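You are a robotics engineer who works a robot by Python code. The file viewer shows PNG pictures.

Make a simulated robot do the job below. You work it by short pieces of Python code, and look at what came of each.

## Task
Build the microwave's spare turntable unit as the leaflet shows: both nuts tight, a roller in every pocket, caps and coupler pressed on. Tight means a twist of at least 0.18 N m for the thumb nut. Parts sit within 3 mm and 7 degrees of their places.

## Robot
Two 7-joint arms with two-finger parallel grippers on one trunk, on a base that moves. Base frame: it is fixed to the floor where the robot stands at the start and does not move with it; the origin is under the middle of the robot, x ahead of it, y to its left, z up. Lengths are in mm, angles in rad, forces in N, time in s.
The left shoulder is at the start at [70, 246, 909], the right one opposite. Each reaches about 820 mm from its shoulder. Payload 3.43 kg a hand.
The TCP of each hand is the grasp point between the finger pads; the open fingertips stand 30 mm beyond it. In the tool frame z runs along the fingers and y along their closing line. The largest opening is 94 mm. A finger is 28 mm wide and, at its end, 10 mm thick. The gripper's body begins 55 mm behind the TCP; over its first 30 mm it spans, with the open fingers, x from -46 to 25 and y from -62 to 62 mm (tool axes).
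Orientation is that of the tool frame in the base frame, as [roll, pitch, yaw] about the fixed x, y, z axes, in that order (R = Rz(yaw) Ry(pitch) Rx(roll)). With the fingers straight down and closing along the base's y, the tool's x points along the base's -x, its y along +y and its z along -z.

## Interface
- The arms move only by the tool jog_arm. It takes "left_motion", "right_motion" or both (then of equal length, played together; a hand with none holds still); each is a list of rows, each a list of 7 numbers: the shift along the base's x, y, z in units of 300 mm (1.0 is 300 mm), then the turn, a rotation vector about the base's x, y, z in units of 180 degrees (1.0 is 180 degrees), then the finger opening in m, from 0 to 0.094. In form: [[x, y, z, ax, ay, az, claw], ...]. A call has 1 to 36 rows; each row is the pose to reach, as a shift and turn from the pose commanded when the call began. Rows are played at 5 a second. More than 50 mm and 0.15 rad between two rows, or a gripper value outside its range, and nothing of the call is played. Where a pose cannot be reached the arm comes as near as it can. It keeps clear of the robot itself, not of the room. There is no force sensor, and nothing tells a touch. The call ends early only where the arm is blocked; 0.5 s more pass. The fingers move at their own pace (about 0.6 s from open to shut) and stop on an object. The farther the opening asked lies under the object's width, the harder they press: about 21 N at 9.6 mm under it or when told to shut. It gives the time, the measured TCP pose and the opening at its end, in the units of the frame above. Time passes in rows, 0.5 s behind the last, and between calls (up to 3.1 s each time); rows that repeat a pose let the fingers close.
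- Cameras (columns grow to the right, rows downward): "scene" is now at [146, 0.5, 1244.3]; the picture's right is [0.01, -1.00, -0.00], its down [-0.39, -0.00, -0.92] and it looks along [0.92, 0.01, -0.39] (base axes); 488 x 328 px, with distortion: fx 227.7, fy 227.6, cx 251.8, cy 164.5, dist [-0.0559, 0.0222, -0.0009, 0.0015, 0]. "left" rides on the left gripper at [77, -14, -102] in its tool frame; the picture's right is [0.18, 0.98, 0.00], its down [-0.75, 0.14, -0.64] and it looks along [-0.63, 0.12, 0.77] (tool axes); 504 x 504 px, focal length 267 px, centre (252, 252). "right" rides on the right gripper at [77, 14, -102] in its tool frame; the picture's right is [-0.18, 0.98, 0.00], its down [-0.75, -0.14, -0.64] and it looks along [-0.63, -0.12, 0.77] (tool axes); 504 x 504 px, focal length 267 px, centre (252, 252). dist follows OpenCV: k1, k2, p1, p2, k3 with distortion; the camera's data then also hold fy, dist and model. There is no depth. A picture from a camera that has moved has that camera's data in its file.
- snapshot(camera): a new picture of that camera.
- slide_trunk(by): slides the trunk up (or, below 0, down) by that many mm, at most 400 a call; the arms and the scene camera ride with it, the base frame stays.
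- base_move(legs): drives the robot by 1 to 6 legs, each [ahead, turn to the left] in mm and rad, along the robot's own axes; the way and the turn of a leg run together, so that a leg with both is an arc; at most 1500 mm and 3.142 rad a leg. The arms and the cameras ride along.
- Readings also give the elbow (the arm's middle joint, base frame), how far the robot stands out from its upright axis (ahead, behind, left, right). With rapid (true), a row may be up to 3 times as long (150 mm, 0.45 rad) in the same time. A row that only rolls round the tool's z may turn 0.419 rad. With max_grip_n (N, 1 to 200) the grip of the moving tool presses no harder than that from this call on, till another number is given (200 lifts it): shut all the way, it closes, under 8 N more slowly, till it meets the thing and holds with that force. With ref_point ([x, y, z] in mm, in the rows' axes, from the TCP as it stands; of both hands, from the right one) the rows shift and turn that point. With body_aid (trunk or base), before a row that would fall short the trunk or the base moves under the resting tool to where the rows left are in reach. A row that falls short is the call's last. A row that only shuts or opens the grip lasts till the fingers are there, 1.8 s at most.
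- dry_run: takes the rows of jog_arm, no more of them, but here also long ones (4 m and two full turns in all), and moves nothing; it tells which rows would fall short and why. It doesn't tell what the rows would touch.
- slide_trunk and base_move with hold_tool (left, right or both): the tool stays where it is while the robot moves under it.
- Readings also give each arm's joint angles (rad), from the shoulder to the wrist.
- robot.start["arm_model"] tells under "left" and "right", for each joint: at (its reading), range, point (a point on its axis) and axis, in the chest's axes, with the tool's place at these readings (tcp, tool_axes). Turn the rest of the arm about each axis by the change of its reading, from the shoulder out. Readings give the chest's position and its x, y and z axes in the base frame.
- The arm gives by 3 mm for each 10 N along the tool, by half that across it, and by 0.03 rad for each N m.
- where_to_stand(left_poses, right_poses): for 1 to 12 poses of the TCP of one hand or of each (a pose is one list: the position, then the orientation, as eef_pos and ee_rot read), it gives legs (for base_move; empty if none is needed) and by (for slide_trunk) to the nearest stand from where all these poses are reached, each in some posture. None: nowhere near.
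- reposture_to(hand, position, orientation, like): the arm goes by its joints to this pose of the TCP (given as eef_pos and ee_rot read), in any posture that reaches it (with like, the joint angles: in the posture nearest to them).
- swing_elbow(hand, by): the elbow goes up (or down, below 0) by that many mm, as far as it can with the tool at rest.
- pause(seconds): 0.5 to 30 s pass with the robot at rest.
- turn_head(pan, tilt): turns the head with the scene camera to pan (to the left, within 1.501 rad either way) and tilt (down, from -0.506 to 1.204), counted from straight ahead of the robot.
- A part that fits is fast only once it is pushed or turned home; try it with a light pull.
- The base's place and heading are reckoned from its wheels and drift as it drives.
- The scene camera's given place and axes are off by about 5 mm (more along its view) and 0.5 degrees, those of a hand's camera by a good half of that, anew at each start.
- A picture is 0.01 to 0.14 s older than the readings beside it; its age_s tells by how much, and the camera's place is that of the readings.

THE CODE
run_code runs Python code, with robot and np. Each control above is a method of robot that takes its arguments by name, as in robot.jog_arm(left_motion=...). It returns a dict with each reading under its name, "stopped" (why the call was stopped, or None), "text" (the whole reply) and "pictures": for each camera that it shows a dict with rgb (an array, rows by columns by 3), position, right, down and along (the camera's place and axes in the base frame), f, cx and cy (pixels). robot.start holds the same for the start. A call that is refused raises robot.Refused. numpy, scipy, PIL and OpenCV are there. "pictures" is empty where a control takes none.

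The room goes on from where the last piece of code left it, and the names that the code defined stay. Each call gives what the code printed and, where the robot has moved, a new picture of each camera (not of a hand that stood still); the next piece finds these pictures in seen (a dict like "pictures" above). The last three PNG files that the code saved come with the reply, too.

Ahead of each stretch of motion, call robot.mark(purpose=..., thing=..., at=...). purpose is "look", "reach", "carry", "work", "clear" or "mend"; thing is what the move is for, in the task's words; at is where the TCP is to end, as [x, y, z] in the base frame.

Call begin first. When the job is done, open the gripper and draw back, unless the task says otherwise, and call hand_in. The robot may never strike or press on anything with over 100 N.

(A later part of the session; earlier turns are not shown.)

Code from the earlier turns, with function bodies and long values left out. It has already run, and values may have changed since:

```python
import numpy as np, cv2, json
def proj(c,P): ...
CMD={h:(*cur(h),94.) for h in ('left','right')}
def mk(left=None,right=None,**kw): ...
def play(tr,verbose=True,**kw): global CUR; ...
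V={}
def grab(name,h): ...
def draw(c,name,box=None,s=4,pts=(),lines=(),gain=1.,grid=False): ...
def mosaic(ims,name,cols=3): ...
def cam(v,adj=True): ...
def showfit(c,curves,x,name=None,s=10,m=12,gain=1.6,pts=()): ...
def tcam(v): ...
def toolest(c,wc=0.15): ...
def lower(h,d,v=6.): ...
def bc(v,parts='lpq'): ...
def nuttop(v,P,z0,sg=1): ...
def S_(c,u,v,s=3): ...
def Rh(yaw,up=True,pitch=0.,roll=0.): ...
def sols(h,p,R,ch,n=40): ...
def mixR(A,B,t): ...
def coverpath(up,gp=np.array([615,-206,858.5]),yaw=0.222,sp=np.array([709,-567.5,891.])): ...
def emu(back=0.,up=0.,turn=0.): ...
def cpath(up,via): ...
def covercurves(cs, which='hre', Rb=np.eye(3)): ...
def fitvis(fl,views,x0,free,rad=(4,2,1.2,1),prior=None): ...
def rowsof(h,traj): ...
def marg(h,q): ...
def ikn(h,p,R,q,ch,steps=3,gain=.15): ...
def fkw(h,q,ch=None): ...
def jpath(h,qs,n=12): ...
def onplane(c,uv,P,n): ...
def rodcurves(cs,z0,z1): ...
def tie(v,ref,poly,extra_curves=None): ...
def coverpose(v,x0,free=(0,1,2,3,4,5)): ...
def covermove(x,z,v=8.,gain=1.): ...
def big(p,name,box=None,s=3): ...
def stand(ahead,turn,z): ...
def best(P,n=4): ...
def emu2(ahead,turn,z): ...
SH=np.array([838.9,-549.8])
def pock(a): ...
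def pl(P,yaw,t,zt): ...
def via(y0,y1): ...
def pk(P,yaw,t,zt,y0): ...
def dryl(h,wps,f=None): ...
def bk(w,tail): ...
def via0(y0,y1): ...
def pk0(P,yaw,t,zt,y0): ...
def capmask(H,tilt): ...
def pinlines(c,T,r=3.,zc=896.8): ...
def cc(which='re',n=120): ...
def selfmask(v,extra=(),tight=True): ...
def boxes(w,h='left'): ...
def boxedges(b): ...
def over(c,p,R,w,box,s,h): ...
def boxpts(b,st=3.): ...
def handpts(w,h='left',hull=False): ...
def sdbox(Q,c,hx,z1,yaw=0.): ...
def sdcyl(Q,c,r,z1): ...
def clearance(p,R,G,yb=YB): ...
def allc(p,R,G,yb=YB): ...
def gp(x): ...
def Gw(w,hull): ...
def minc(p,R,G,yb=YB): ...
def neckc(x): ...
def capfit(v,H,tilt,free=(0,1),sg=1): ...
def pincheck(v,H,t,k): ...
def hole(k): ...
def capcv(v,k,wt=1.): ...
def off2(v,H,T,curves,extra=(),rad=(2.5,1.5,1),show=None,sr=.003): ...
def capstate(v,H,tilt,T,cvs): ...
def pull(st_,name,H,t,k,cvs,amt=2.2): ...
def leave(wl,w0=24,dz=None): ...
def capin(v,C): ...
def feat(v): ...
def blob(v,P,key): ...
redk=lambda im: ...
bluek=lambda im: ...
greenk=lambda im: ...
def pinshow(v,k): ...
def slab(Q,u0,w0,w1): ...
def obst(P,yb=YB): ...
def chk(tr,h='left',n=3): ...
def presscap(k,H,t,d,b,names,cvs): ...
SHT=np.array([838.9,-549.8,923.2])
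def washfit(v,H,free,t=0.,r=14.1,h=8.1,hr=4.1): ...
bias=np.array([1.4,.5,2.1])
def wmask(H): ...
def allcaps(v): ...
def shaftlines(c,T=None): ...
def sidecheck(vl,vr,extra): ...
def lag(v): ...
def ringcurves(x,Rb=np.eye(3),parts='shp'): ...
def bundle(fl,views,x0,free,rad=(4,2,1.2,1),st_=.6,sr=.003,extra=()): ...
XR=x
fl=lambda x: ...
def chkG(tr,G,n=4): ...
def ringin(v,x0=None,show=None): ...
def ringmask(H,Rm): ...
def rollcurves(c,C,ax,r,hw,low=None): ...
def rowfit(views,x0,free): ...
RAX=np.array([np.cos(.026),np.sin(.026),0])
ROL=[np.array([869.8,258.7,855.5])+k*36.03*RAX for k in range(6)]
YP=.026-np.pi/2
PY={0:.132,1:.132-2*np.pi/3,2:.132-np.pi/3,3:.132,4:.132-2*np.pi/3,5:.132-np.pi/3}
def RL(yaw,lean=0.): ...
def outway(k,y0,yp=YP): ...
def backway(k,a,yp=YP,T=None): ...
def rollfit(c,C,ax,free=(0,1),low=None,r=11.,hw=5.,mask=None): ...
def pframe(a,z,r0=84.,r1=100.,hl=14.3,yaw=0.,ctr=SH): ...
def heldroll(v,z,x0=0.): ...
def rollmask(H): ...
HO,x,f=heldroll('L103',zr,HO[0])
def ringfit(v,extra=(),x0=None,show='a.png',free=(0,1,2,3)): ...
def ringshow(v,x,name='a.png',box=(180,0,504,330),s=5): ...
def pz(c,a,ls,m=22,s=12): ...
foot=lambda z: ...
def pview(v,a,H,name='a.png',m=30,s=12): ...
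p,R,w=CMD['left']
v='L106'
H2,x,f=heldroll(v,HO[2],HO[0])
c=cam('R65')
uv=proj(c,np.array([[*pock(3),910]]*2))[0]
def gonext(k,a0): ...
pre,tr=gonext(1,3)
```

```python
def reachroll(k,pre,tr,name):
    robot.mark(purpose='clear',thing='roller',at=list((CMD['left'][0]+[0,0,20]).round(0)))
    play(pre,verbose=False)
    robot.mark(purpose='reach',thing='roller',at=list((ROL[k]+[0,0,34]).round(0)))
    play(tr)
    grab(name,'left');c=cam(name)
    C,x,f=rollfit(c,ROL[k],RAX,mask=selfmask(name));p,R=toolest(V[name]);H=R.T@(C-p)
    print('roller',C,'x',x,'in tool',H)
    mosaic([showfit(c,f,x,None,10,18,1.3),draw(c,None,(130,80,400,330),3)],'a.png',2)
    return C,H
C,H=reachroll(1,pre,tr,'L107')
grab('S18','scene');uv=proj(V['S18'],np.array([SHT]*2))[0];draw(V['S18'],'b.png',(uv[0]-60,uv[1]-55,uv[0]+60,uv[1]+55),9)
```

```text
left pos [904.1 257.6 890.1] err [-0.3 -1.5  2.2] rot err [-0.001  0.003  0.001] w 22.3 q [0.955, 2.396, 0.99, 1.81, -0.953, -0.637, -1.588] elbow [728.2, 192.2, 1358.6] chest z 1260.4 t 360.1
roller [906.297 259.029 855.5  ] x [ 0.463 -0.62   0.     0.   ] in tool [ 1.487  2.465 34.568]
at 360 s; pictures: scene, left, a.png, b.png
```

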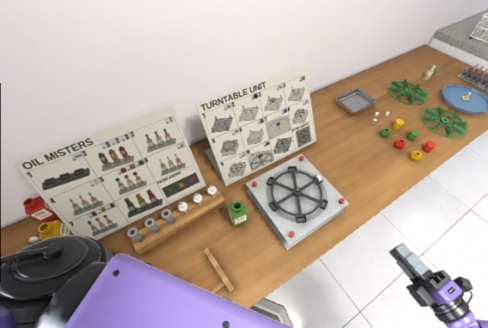

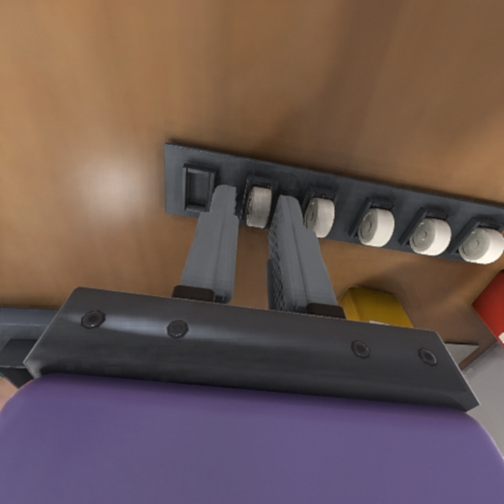

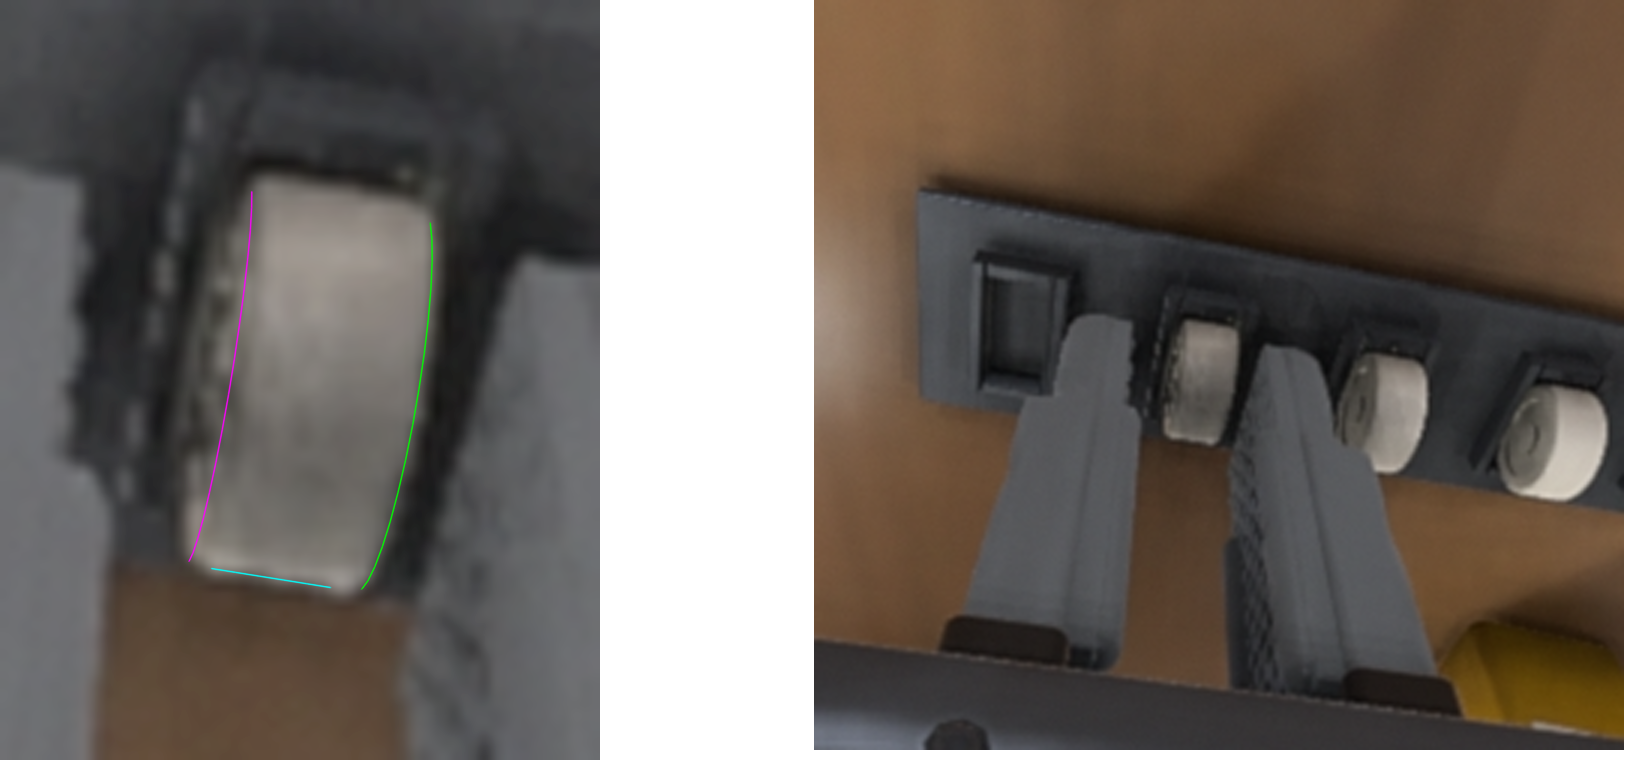

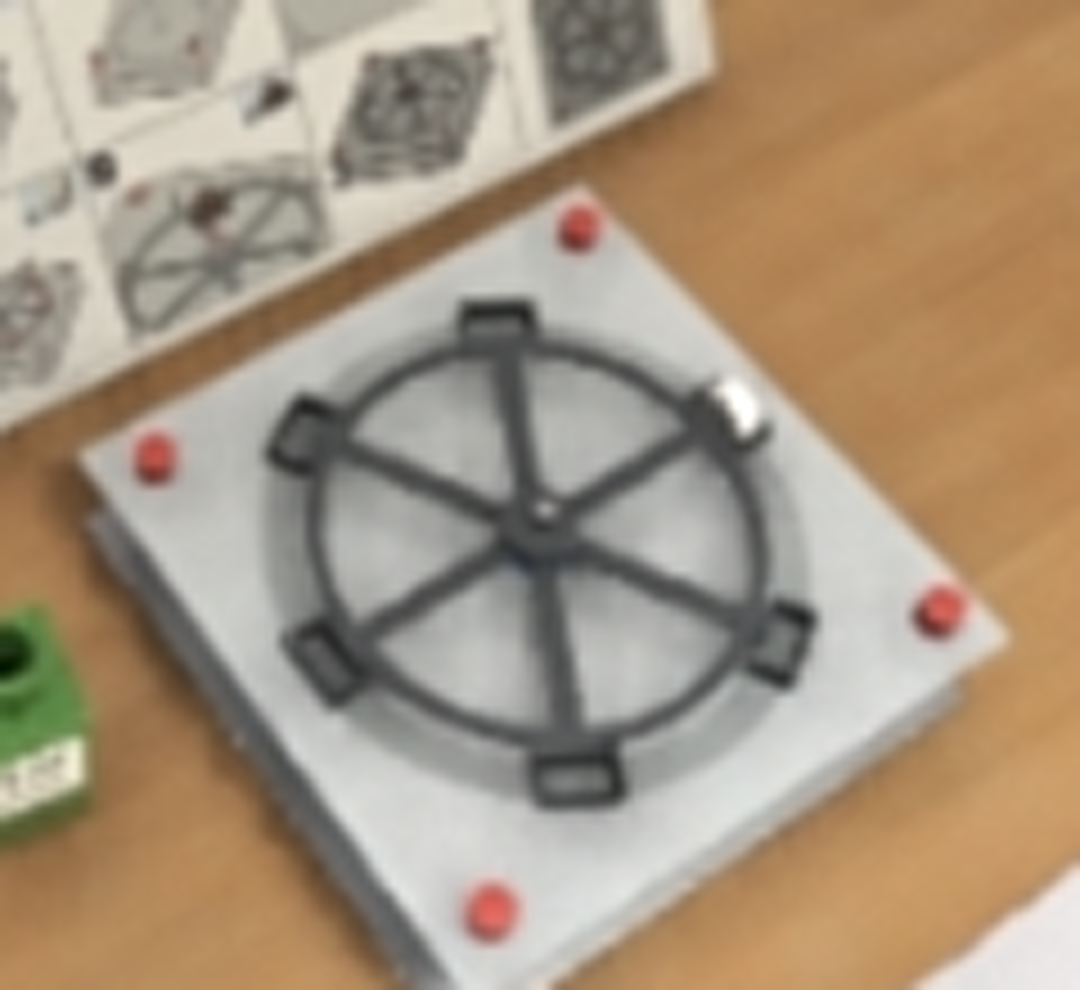

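```python
def griproll(H,name,g=.85):
    p,R,w=CMD['left'];d=R@np.array([g*H[0],g*H[1],H[2]-33.4])
    play({'left':[(p+d*.6,R,20),(p+d,R,17),(p+d,R,0)]})
    grab(name,'left');p1,R1=toolest(V[name]);z=(R1.T@(Cw-p1))[2]
    H2,x,f=heldroll(name,z,0.);print('held',H2,'pred',R1.T@(Cw-p1))
    showfit(tcam(name) if 0 else f(x)[0][0],f,x,'a.png',12,16,1.3);return H2
Cw=C;HO=griproll(H,'L108')
```

```text
left pos [907.4 261.9 889.8] err [0.9 1.4 3.1] rot err [0.001 0.003 0.001] w 9.1 q [0.963, 2.388, 0.986, 1.792, -0.946, -0.642, -1.592] elbow [728.9, 193.5, 1356.0] chest z 1260.4 t 361.7
held [-1.53   0.    34.088] pred [-2.594 -1.041 34.088]
at 362 s; pictures: scene, left, a.png
```

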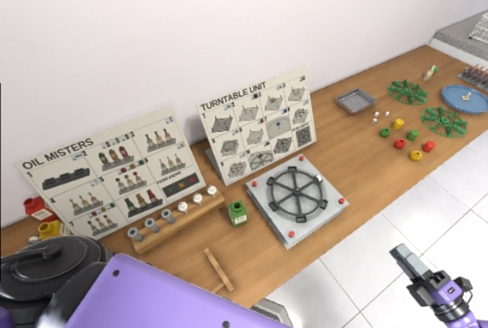

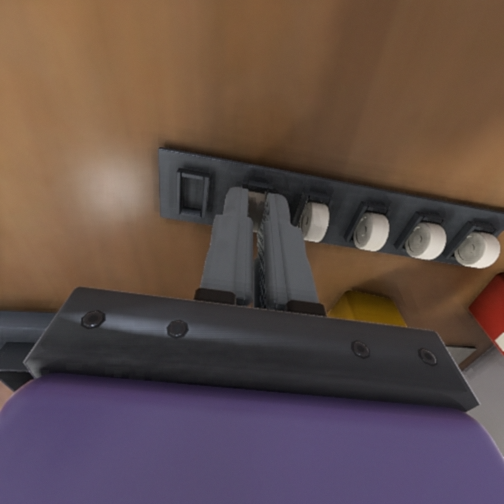

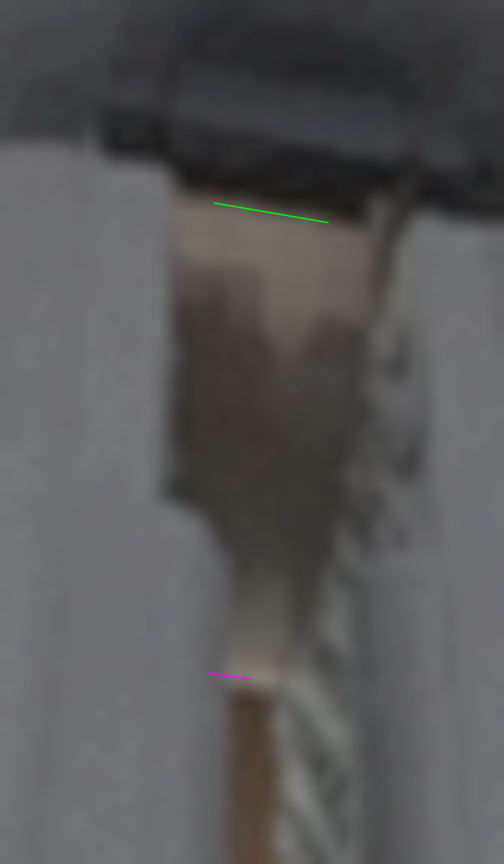

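```python
bU=np.array([1.8,-.5,2.4])
def carryplan(k,a,H,hov=5.):
    RP=RL(PY[a]);T=np.r_[pock(a),908+11+hov]-RP@H-bU;wp=backway(k,a,T=T)
    p,R,w=CMD['left'];wp[0]=(p+[0,0,22],R,0,20)
    wp[-2]=(T+[2,12,32],RP,0);wp.insert(-1,(T+[0,0,9],RP,0,22));wp[-1]=(T,RP,0,8)
    tr=mk(left=wp);print(len(tr['left']),chk(tr));return tr,T
def atpock(name,a,H,extra=()):
    grab(name,'left');v=name
    H2,x,f=heldroll(v,H[2],H[0]);print('held',H2)
    d=off2(v,H2,[*pock(a),908],cc('e')+allcaps(v),[rollmask(H2)],show=None)
    c=cam(v);m=selfmask(v,[rollmask(H2)])
    x0=XR.copy();x0[:4]=[SH[0],SH[1],895.6,.132+np.pi/2]
    try:
        x,_=fitvis(lambda x:ringcurves(x,parts='sh'),[(c,m)],x0,(0,1,3),rad=(4,2.5,1.5,1));an=x[3]+a*np.pi/3;pc=x[:2]+92*np.array([np.cos(an),np.sin(an)])
        print('ring',x[:2],x[3]-np.pi/2,'pocket by ring - model',pc-pock(a))
    except Exception as e: print(e)
    pview(v,a,H2);return d,H2
tr,T=carryplan(1,0,HO)
robot.mark(purpose='carry',thing='roller',at=[*pock(0).round(0),942])
play(tr);d,HO=atpock('L109',0,HO)
```

```text
24 [((39.0, 'finger', 'green'), 18), ((48.4, 'finger', 'pumps'), 8), ((48.6, 'finger', 'yel'), 4)]
left pos [ 825.1 -458.9  958. ] err [ 1.6 -0.6  2.3] rot err [-0.002  0.002  0.003] w 9.0 q [1.007, 0.557, 1.847, 1.883, -1.344, -2.054, 2.848] elbow [944.8, -147.9, 1125.8] chest z 1260.7 t 367.1
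held [-1.385  0.    34.088]
L109 track [ 0.32  0.44  1.03 -0.32 -0.23  5.06] 84 adj-cmd [ 1.72 -0.21  3.06] to go [  0.29  -0.18 -16.66]
rms 0.387 med 0.113
ring [ 839.168 -549.134] 0.13651841240699403 pocket by ring - model [-0.144  0.611]
at 367 s; pictures: scene, left, a.png
```

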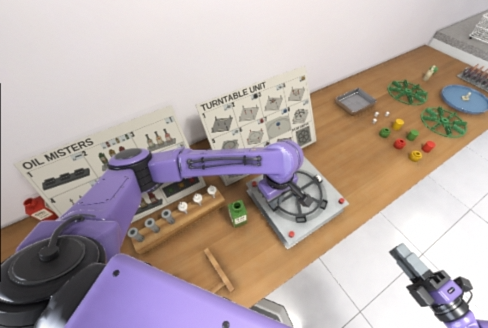

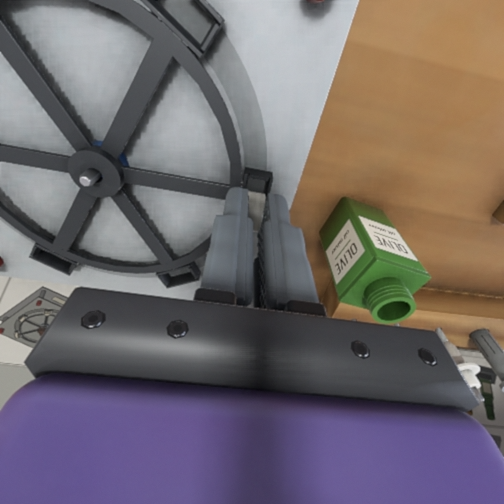

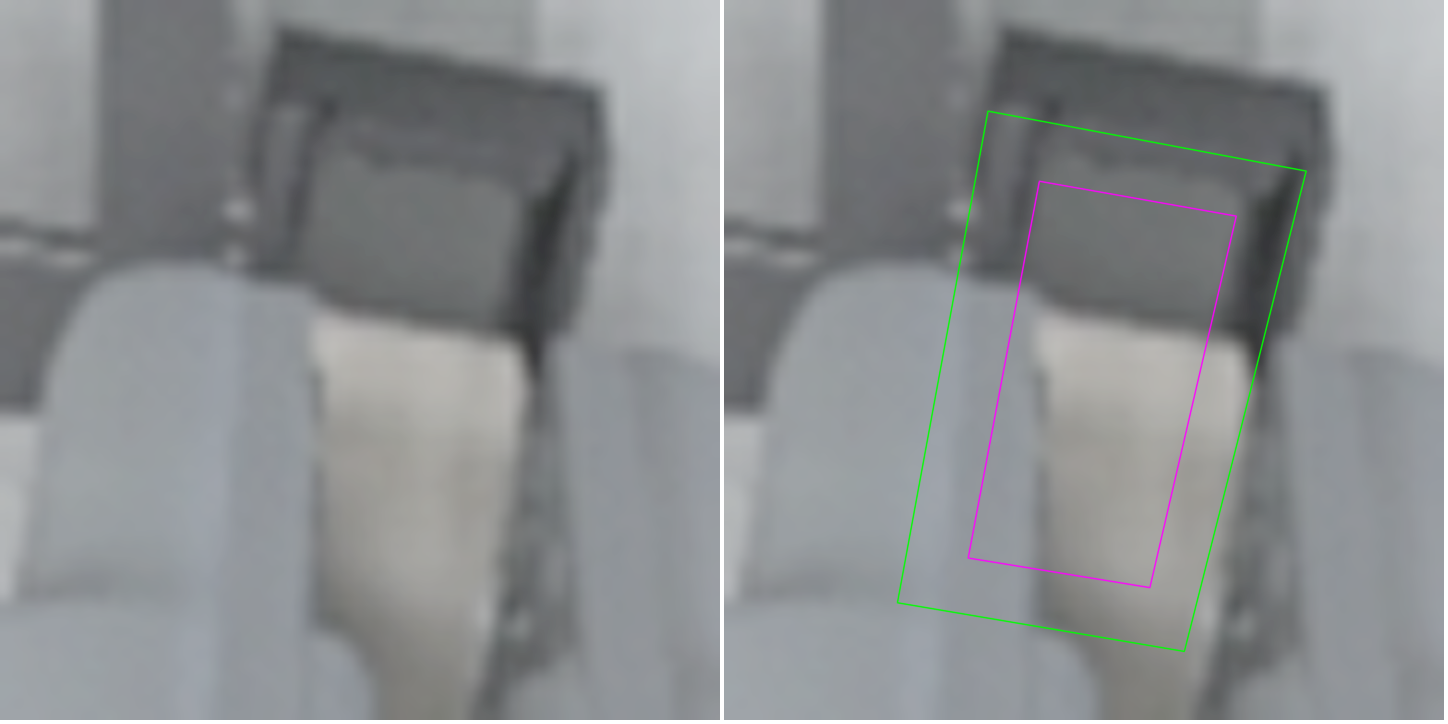

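```python
def seatroll(name,a,d,H):
    p,R,w=CMD['left']
    play(mk(left=[(p+[d[0],d[1],-3.5],R,w,6),(p+d,R,w,9)],blend=0))
    grab(name,'left');dd=off2(name,H,[*pock(a),908],cc('e')+allcaps(name),[rollmask(H)])
    H2,x,f=heldroll(name,H[2],H[0]);print(H2);pview(name,a,H);return dd
seatroll('L110',0,np.array([.2,.2,-16.1]),HO)
```

```text
left pos [ 824.  -458.5  941.6] err [ 0.3 -0.4  2. ] rot err [-0.002  0.002  0.004] w 9.0 q [0.965, 0.55, 1.85, 1.866, -1.396, -2.03, 2.819] elbow [942.7, -143.4, 1117.4] chest z 1260.1 t 368.3
L110 track [ 0.28  0.24  0.63 -0.21 -0.25  4.36] 73 adj-cmd [ 0.47 -0.1   2.64] to go [ 1.34 -0.53 -0.14]
[-1.885  0.    34.088]
at 368 s; pictures: scene, left, a.png
```

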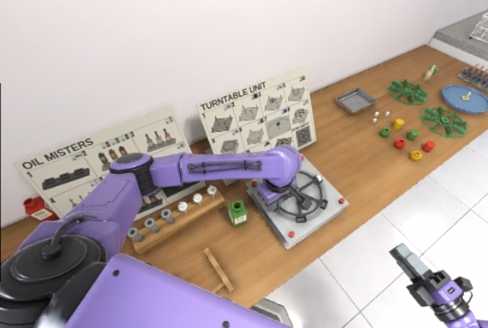

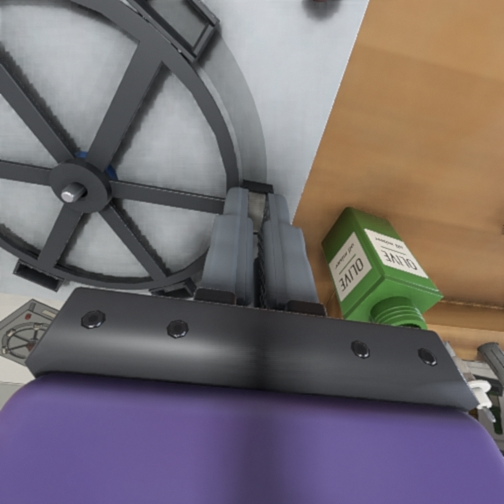

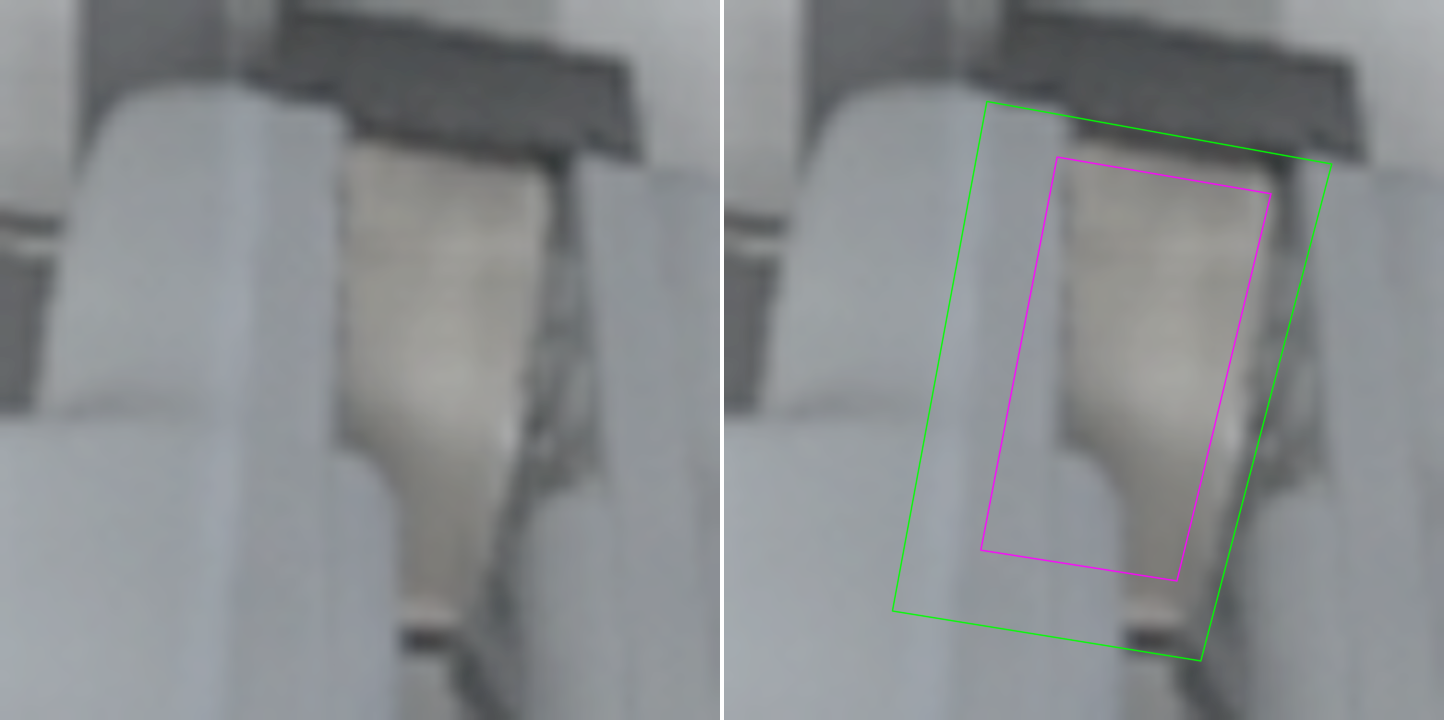

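```python
bT=np.array([.7,.6,2.9]);RO=np.array([.5,.0,0])
def outway(k,y0,yp=YP):
    P=ROL[k]+RO;f=lambda s:y0+(yp-y0)*s;pg=P+[0,0,3.6+30]-bT
    if k<3: mid=[((975,50,1020),RL(f(.85),.1),22),((940,205,985),RL(yp,.06),22)]
    else: mid=[((985,60,1030),RL(f(.85),.08),22),((.5*P[0]+490,235,1005),RL(yp,.03),22)]
    return [((925,-330,1035),RL(f(.35),.05),22),((980,-130,1040),RL(f(.6),.1),22)]+mid+[(pg+[0,0,38],RL(yp),22),(pg+[0,0,10],RL(yp),22,20),(pg,RL(yp),22,7)]
def backway(k,a,yp=YP,T=None):
    P=ROL[k];y1=PY[a];f=lambda s:yp+(y1-yp)*s;pg=P+[0,0,4.5+30]-bias
    if k<3: mid=[((940,210,990),RL(f(.1),.06),0),((975,50,1030),RL(f(.3),.1),0)]
    else: mid=[((.5*P[0]+490,245,1015),RL(f(.1),.03),0),((985,60,1040),RL(f(.3),.08),0)]
    return [(pg+[0,0,22],RL(yp),0,20)]+mid+[((980,-130,1050),RL(f(.55),.1),0),((.6*925+.4*T[0],-335,1040),RL(f(.8),.04),0),(T+[4,25,35],RL(y1),0),(T,RL(y1),0,22)]
pre,tr=gonext(2,0);print(len(tr['left']),chk(tr));print(dryl('left',tr['left'][::2]+tr['left'][-1:]))
```

```text
25 [((34.4, 'finger', 'green'), 3), ((37.8, 'finger', 'yel'), 19), ((37.9, 'finger', 'yel'), 18)]
every row is in reach
at 368 s; pictures: scene
```

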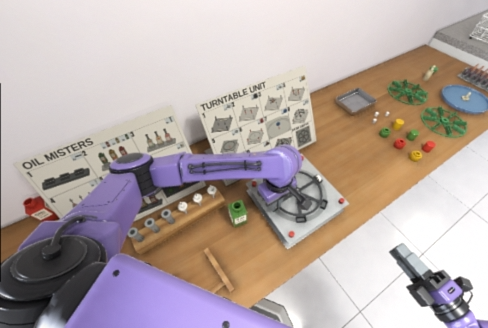

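```python
C,H=reachroll(2,pre,tr,'L111')
def sview(name,fn='b.png'):
    grab(name,'scene');uv=proj(V[name],np.array([SHT]*2))[0];draw(V[name],fn,(uv[0]-60,uv[1]-55,uv[0]+60,uv[1]+55),7)
sview('S19')
```

```text
left pos [941.2 260.6 887.8] err [-0.4  0.6  1.6] rot err [-0.003  0.002  0.002] w 21.6 q [1.129, 2.37, 1.012, 1.703, -1.028, -0.813, -1.464] elbow [727.1, 203.8, 1325.8] chest z 1261.1 t 374.2
roller [940.961 259.901 855.5  ] x [-0.892 -0.65   0.     0.   ] in tool [-0.659 -0.358 32.242]
at 374 s; pictures: scene, left, a.png, b.png
```

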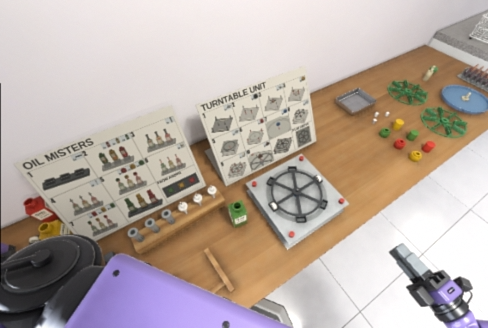

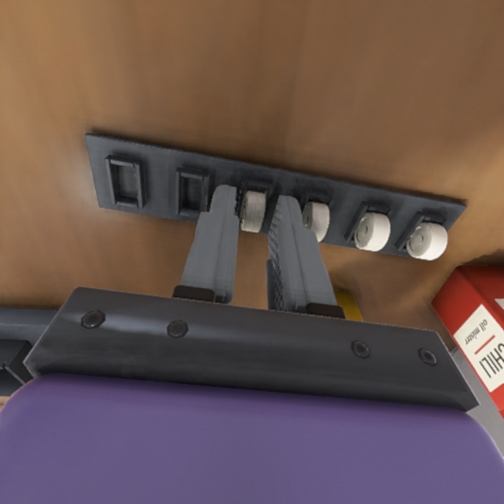

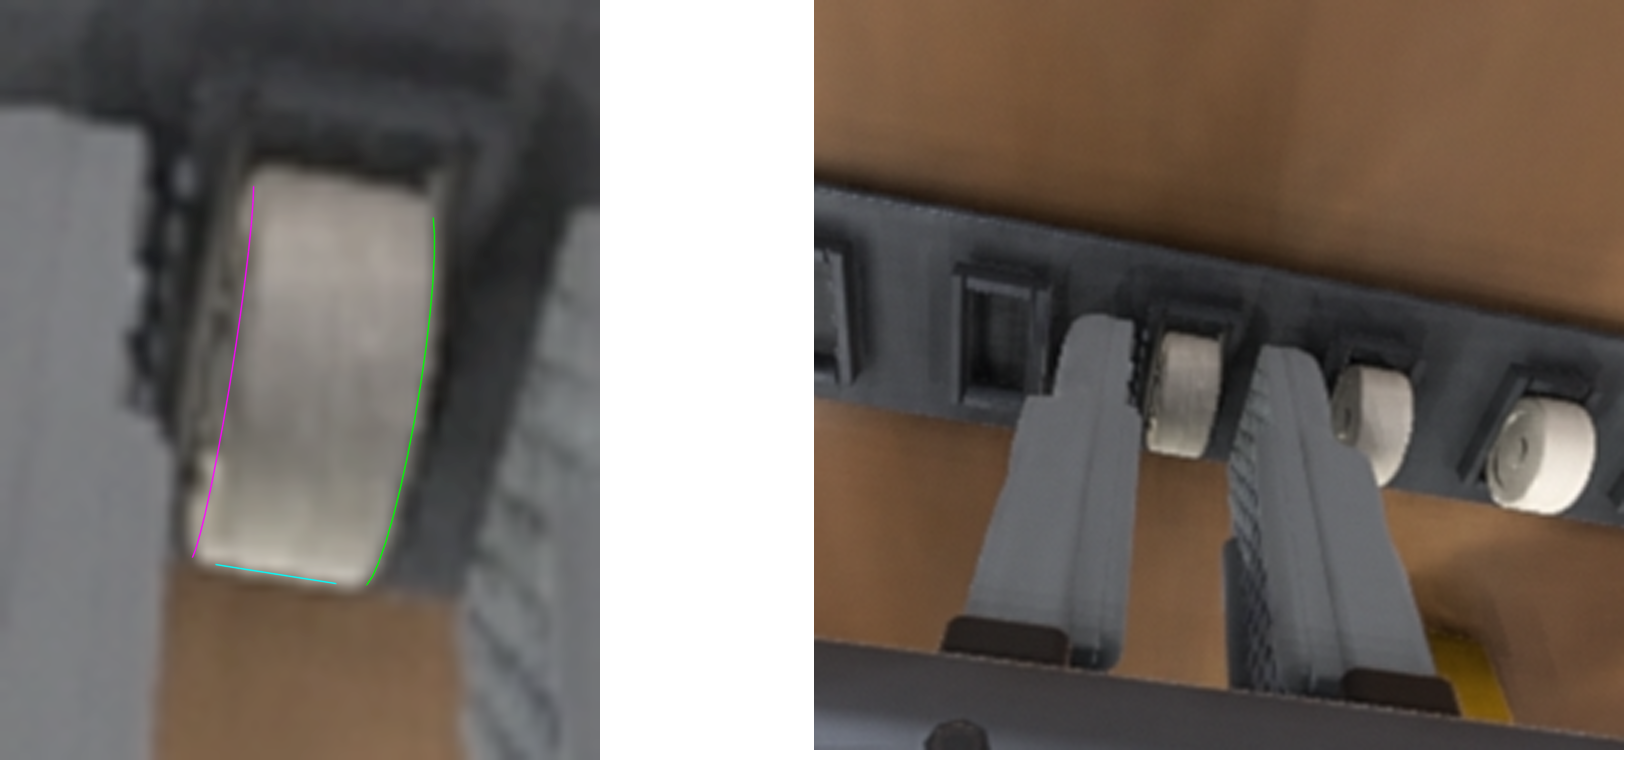

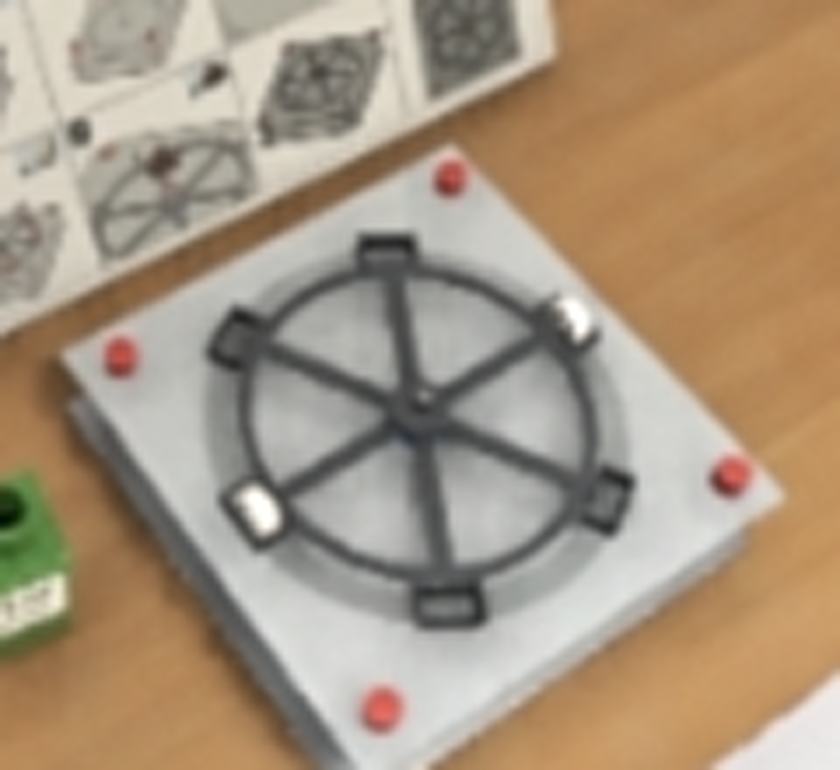

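```python
def griproll(d,name):
    p,R,w=CMD['left'];d=np.array(d,float)
    play({'left':([(p+d,R,18)] if np.abs(d).max()>0 else [])+[(p+d,R,0)]})
    grab(name,'left');p1,R1=toolest(V[name]);z=(R1.T@(Cw-p1))[2]
    H2,x,f=heldroll(name,z,0.);print('held',H2,'pred',R1.T@(Cw-p1))
    showfit(f(x)[0][0],f,x,'a.png',12,16,1.3);return H2
Cw=C;HO=griproll([0,0,0],'L112')
tr,T=carryplan(2,2,HO);print(dryl('left',tr['left'][::2]+tr['left'][-1:]))
```

```text
left pos [943.8 259.3 888.2] err [ 2.2 -0.7  2. ] rot err [-0.003  0.002  0.002] w 9.1 q [1.127, 2.368, 1.014, 1.705, -1.03, -0.812, -1.461] elbow [727.1, 203.8, 1325.8] chest z 1261.1 t 374.7
held [-0.257  0.    32.633] pred [ 0.796 -2.638 32.633]
27 [((43.4, 'hull', 'yel'), 0), ((47.6, 'finger', 'yel'), 3), ((49.5, 'finger', 'yel'), 4)]
every row is in reach
at 375 s; pictures: scene, left, a.png
```

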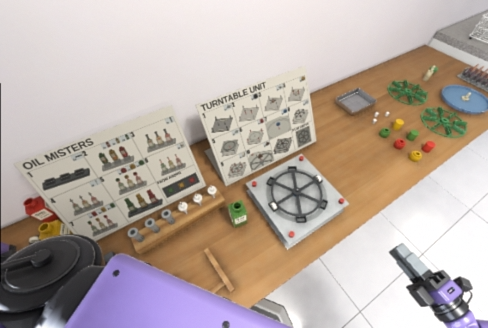

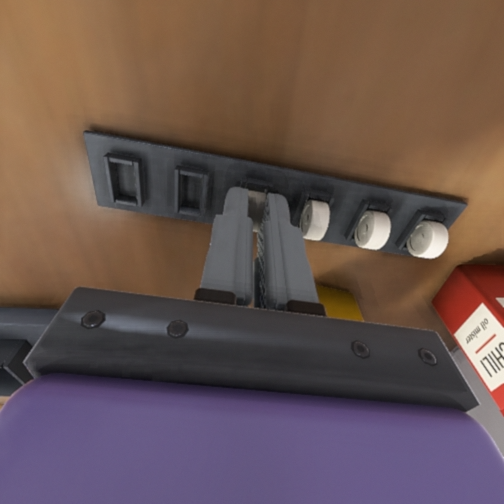

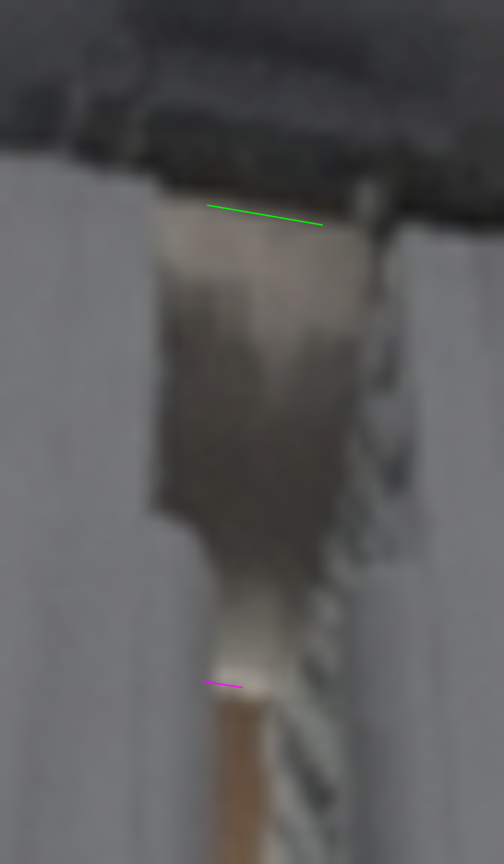

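```python
robot.mark(purpose='carry',thing='roller',at=[*pock(2).round(0),941])
play(tr);d,HO=atpock('L113',2,HO)
```

```text
left pos [ 765.3 -605.8  957. ] err [ 1.3 -0.6  2.8] rot err [ 0.003  0.003 -0.002] w 9.1 q [1.087, -0.01, 1.862, 1.225, -1.44, -2.04, 1.691] elbow [857.8, -283.4, 1131.1] chest z 1260.4 t 380.6
held [-0.065  0.    32.633]
L113 track [ 0.77  0.71  0.81 -9.36 -0.1   7.99] 173 adj-cmd [1.94 0.02 3.69] to go [  0.04  -0.49 -17.29]
rms 0.368 med 0.197
ring [ 838.683 -547.578] 0.1462520374127989 pocket by ring - model [0.589 1.188]
at 381 s; pictures: scene, left, a.png
```

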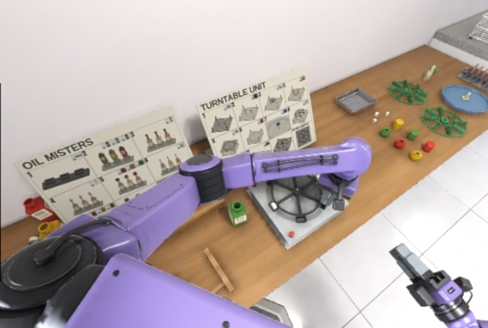

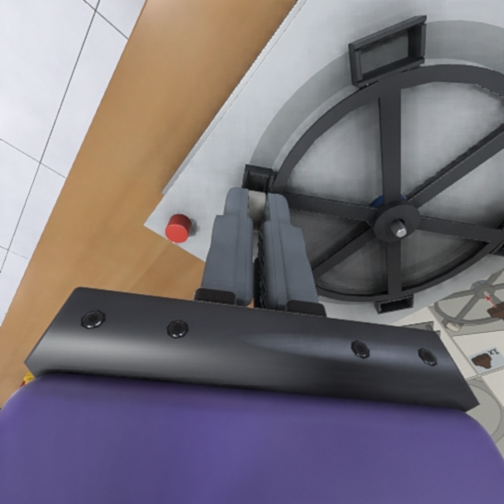

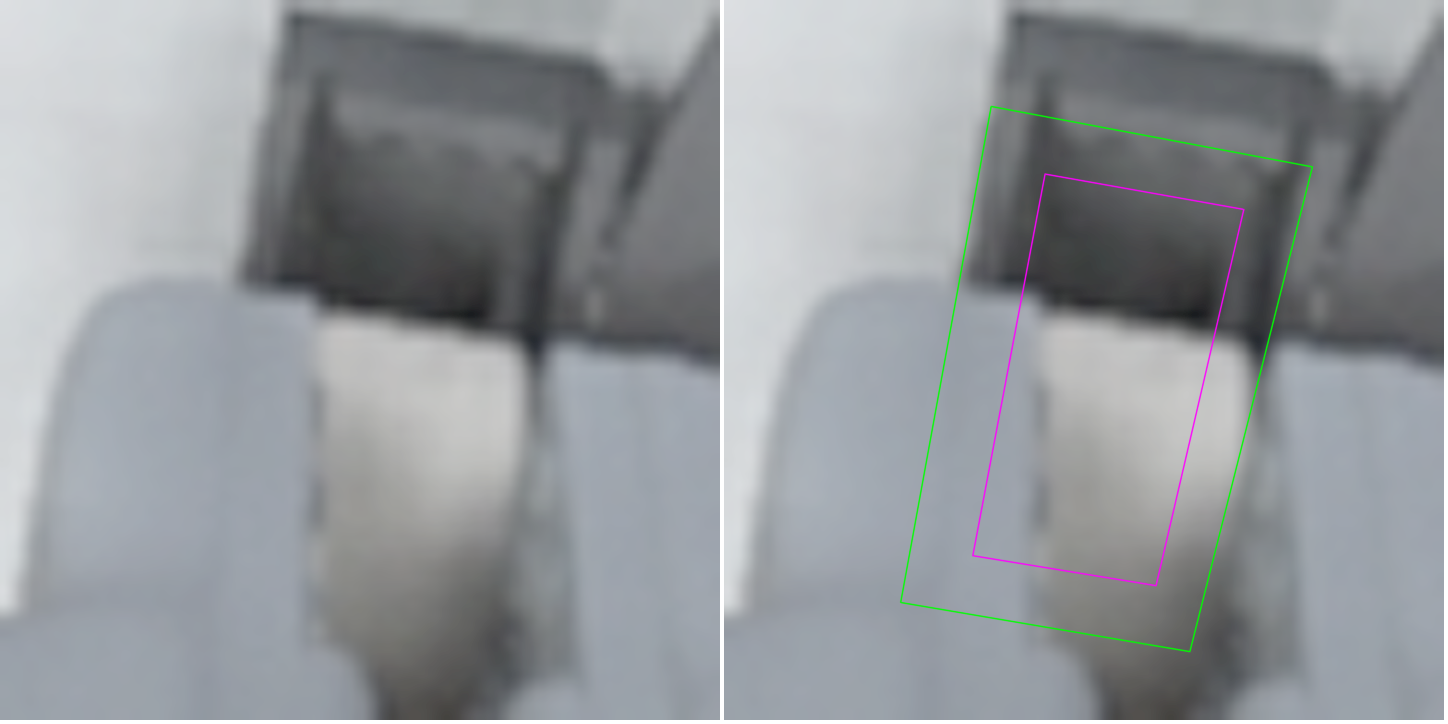

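```python
seatroll('L114',2,np.array([.1,.7,-16.3]),HO)
pre,tr=gonext(3,2);print(len(tr['left']),chk(tr));print(dryl('left',tr['left'][::2]+tr['left'][-1:]))
```

```text
left pos [ 765.6 -604.7  940.4] err [ 1.5 -0.2  2.5] rot err [ 0.003  0.003 -0.002] w 9.1 q [1.07, -0.009, 1.841, 1.208, -1.475, -1.99, 1.658] elbow [855.6, -283.9, 1126.2] chest z 1260.4 t 381.9
L114 track [ 0.81  1.24  0.17 -7.85  0.12  8.79] 142 adj-cmd [2.1  0.78 2.52] to go [-0.17 -1.96  0.18]
[-0.608  0.    32.633]
28 [((28.9, 'box', 'yel'), 27), ((30.6, 'box', 'yel'), 26), ((31.7, 'finger', 'yel'), 21)]
every row is in reach
at 382 s; pictures: scene, left, a.png
```

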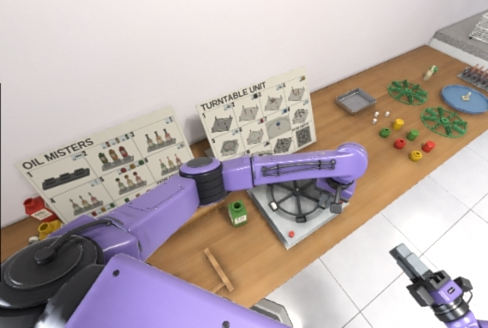

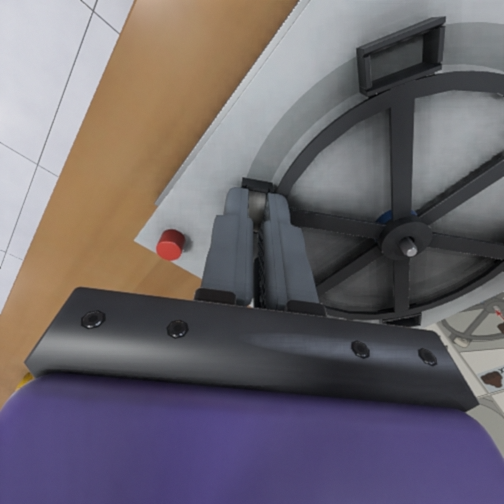

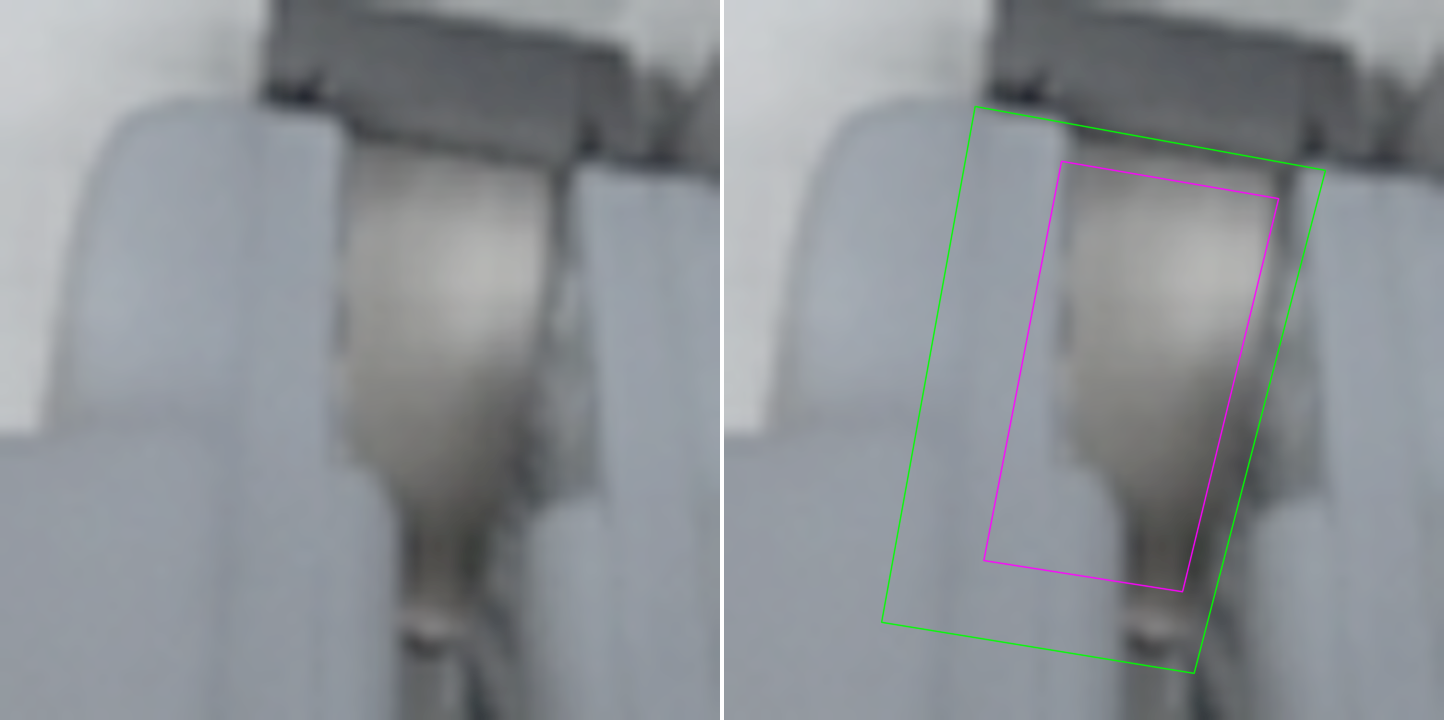

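```python
C,H=reachroll(3,pre,tr,'L115');sview('S20')
```

```text
left pos [979.6 259.8 889.1] err [ 1.9 -1.1  2.9] rot err [0.004 0.001 0.004] w 21.8 q [1.403, 2.393, 1.044, 1.616, -1.162, -1.087, -1.307] elbow [713.5, 213.6, 1275.0] chest z 1258.5 t 388.5
roller [978.578 261.034 855.5  ] x [ 0.712 -0.495  0.     0.   ] in tool [ 1.122 -1.087 33.61 ]
at 388 s; pictures: scene, left, a.png, b.png
```

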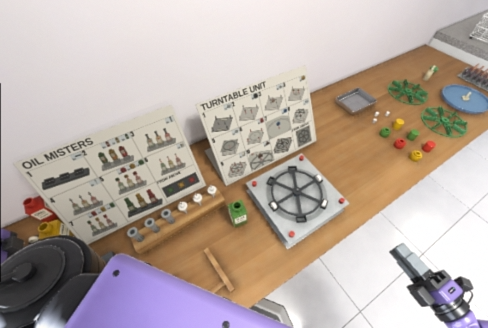

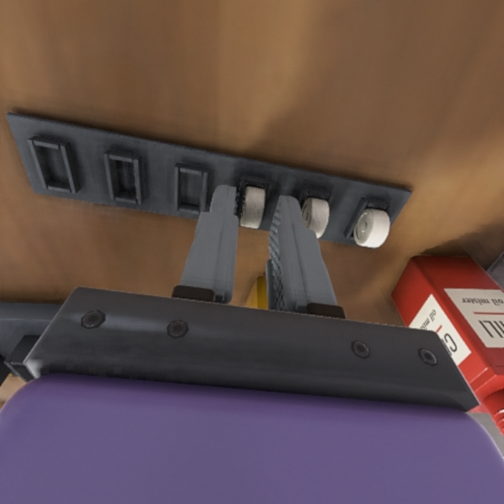

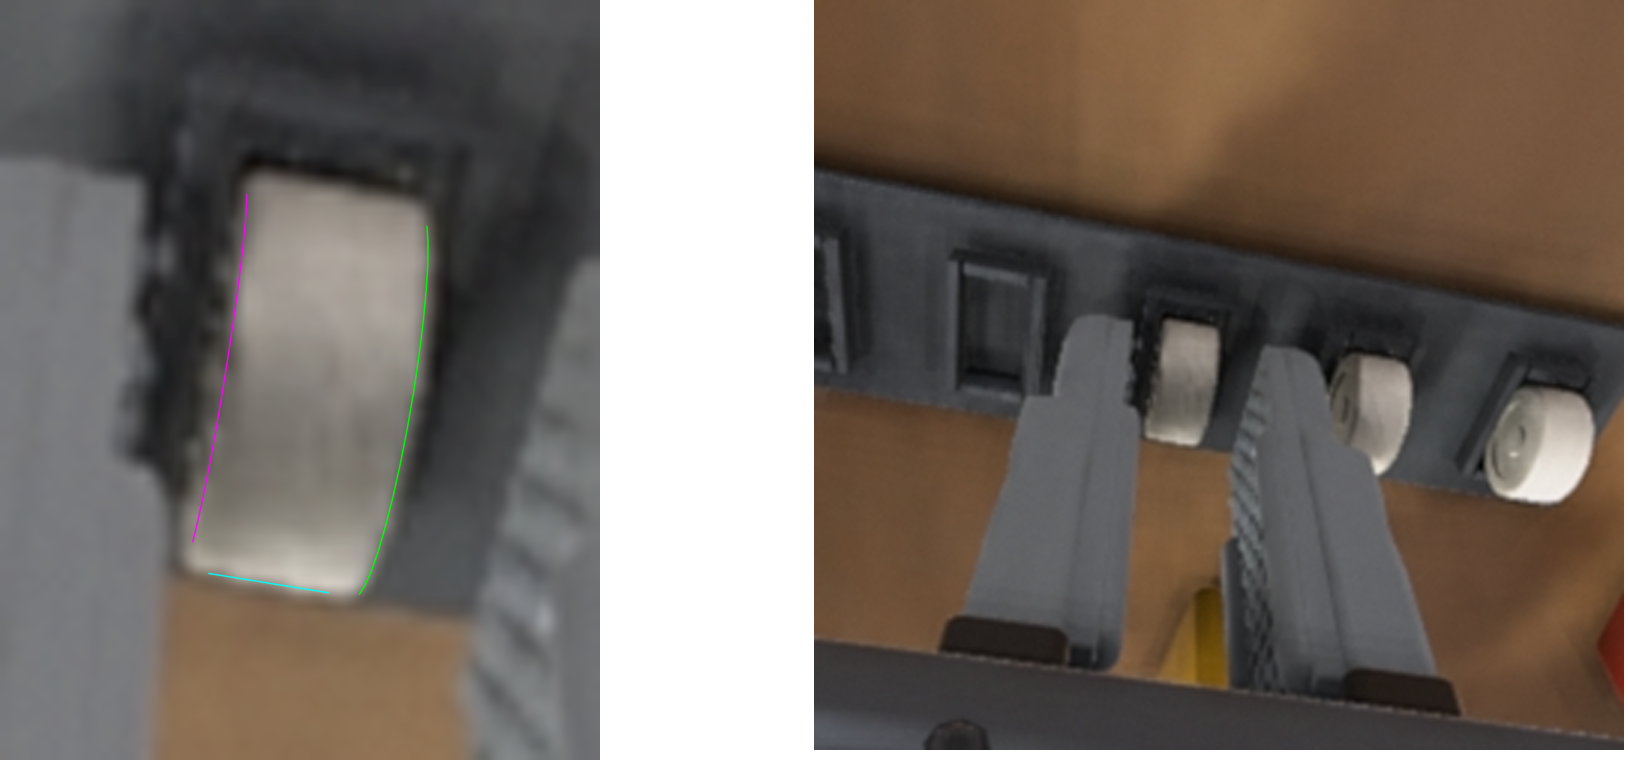

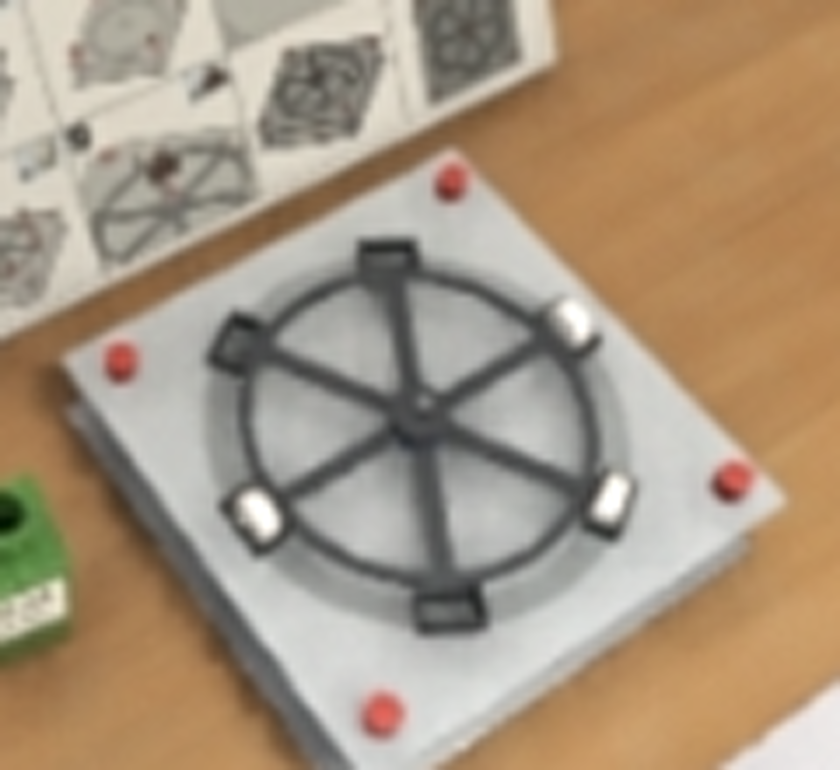

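```python
Cw=C;HO=griproll([0,0,0],'L116')
tr,T=carryplan(3,5,HO);print(dryl('left',tr['left'][::2]+tr['left'][-1:]))
```

```text
left pos [979.6 259.9 889.1] err [ 1.9 -1.   2.9] rot err [0.004 0.001 0.004] w 9.0 q [1.403, 2.393, 1.044, 1.614, -1.162, -1.087, -1.307] elbow [711.1, 212.2, 1276.6] chest z 1258.5 t 389.0
held [ 1.52   0.    33.593] pred [ 1.031 -1.097 33.593]
25 [((34.0, 'box', 'yel'), 0), ((43.2, 'hull', 'yel'), 1), ((45.8, 'finger', 'yel'), 2)]
every row is in reach
at 389 s; pictures: scene, left, a.png
```

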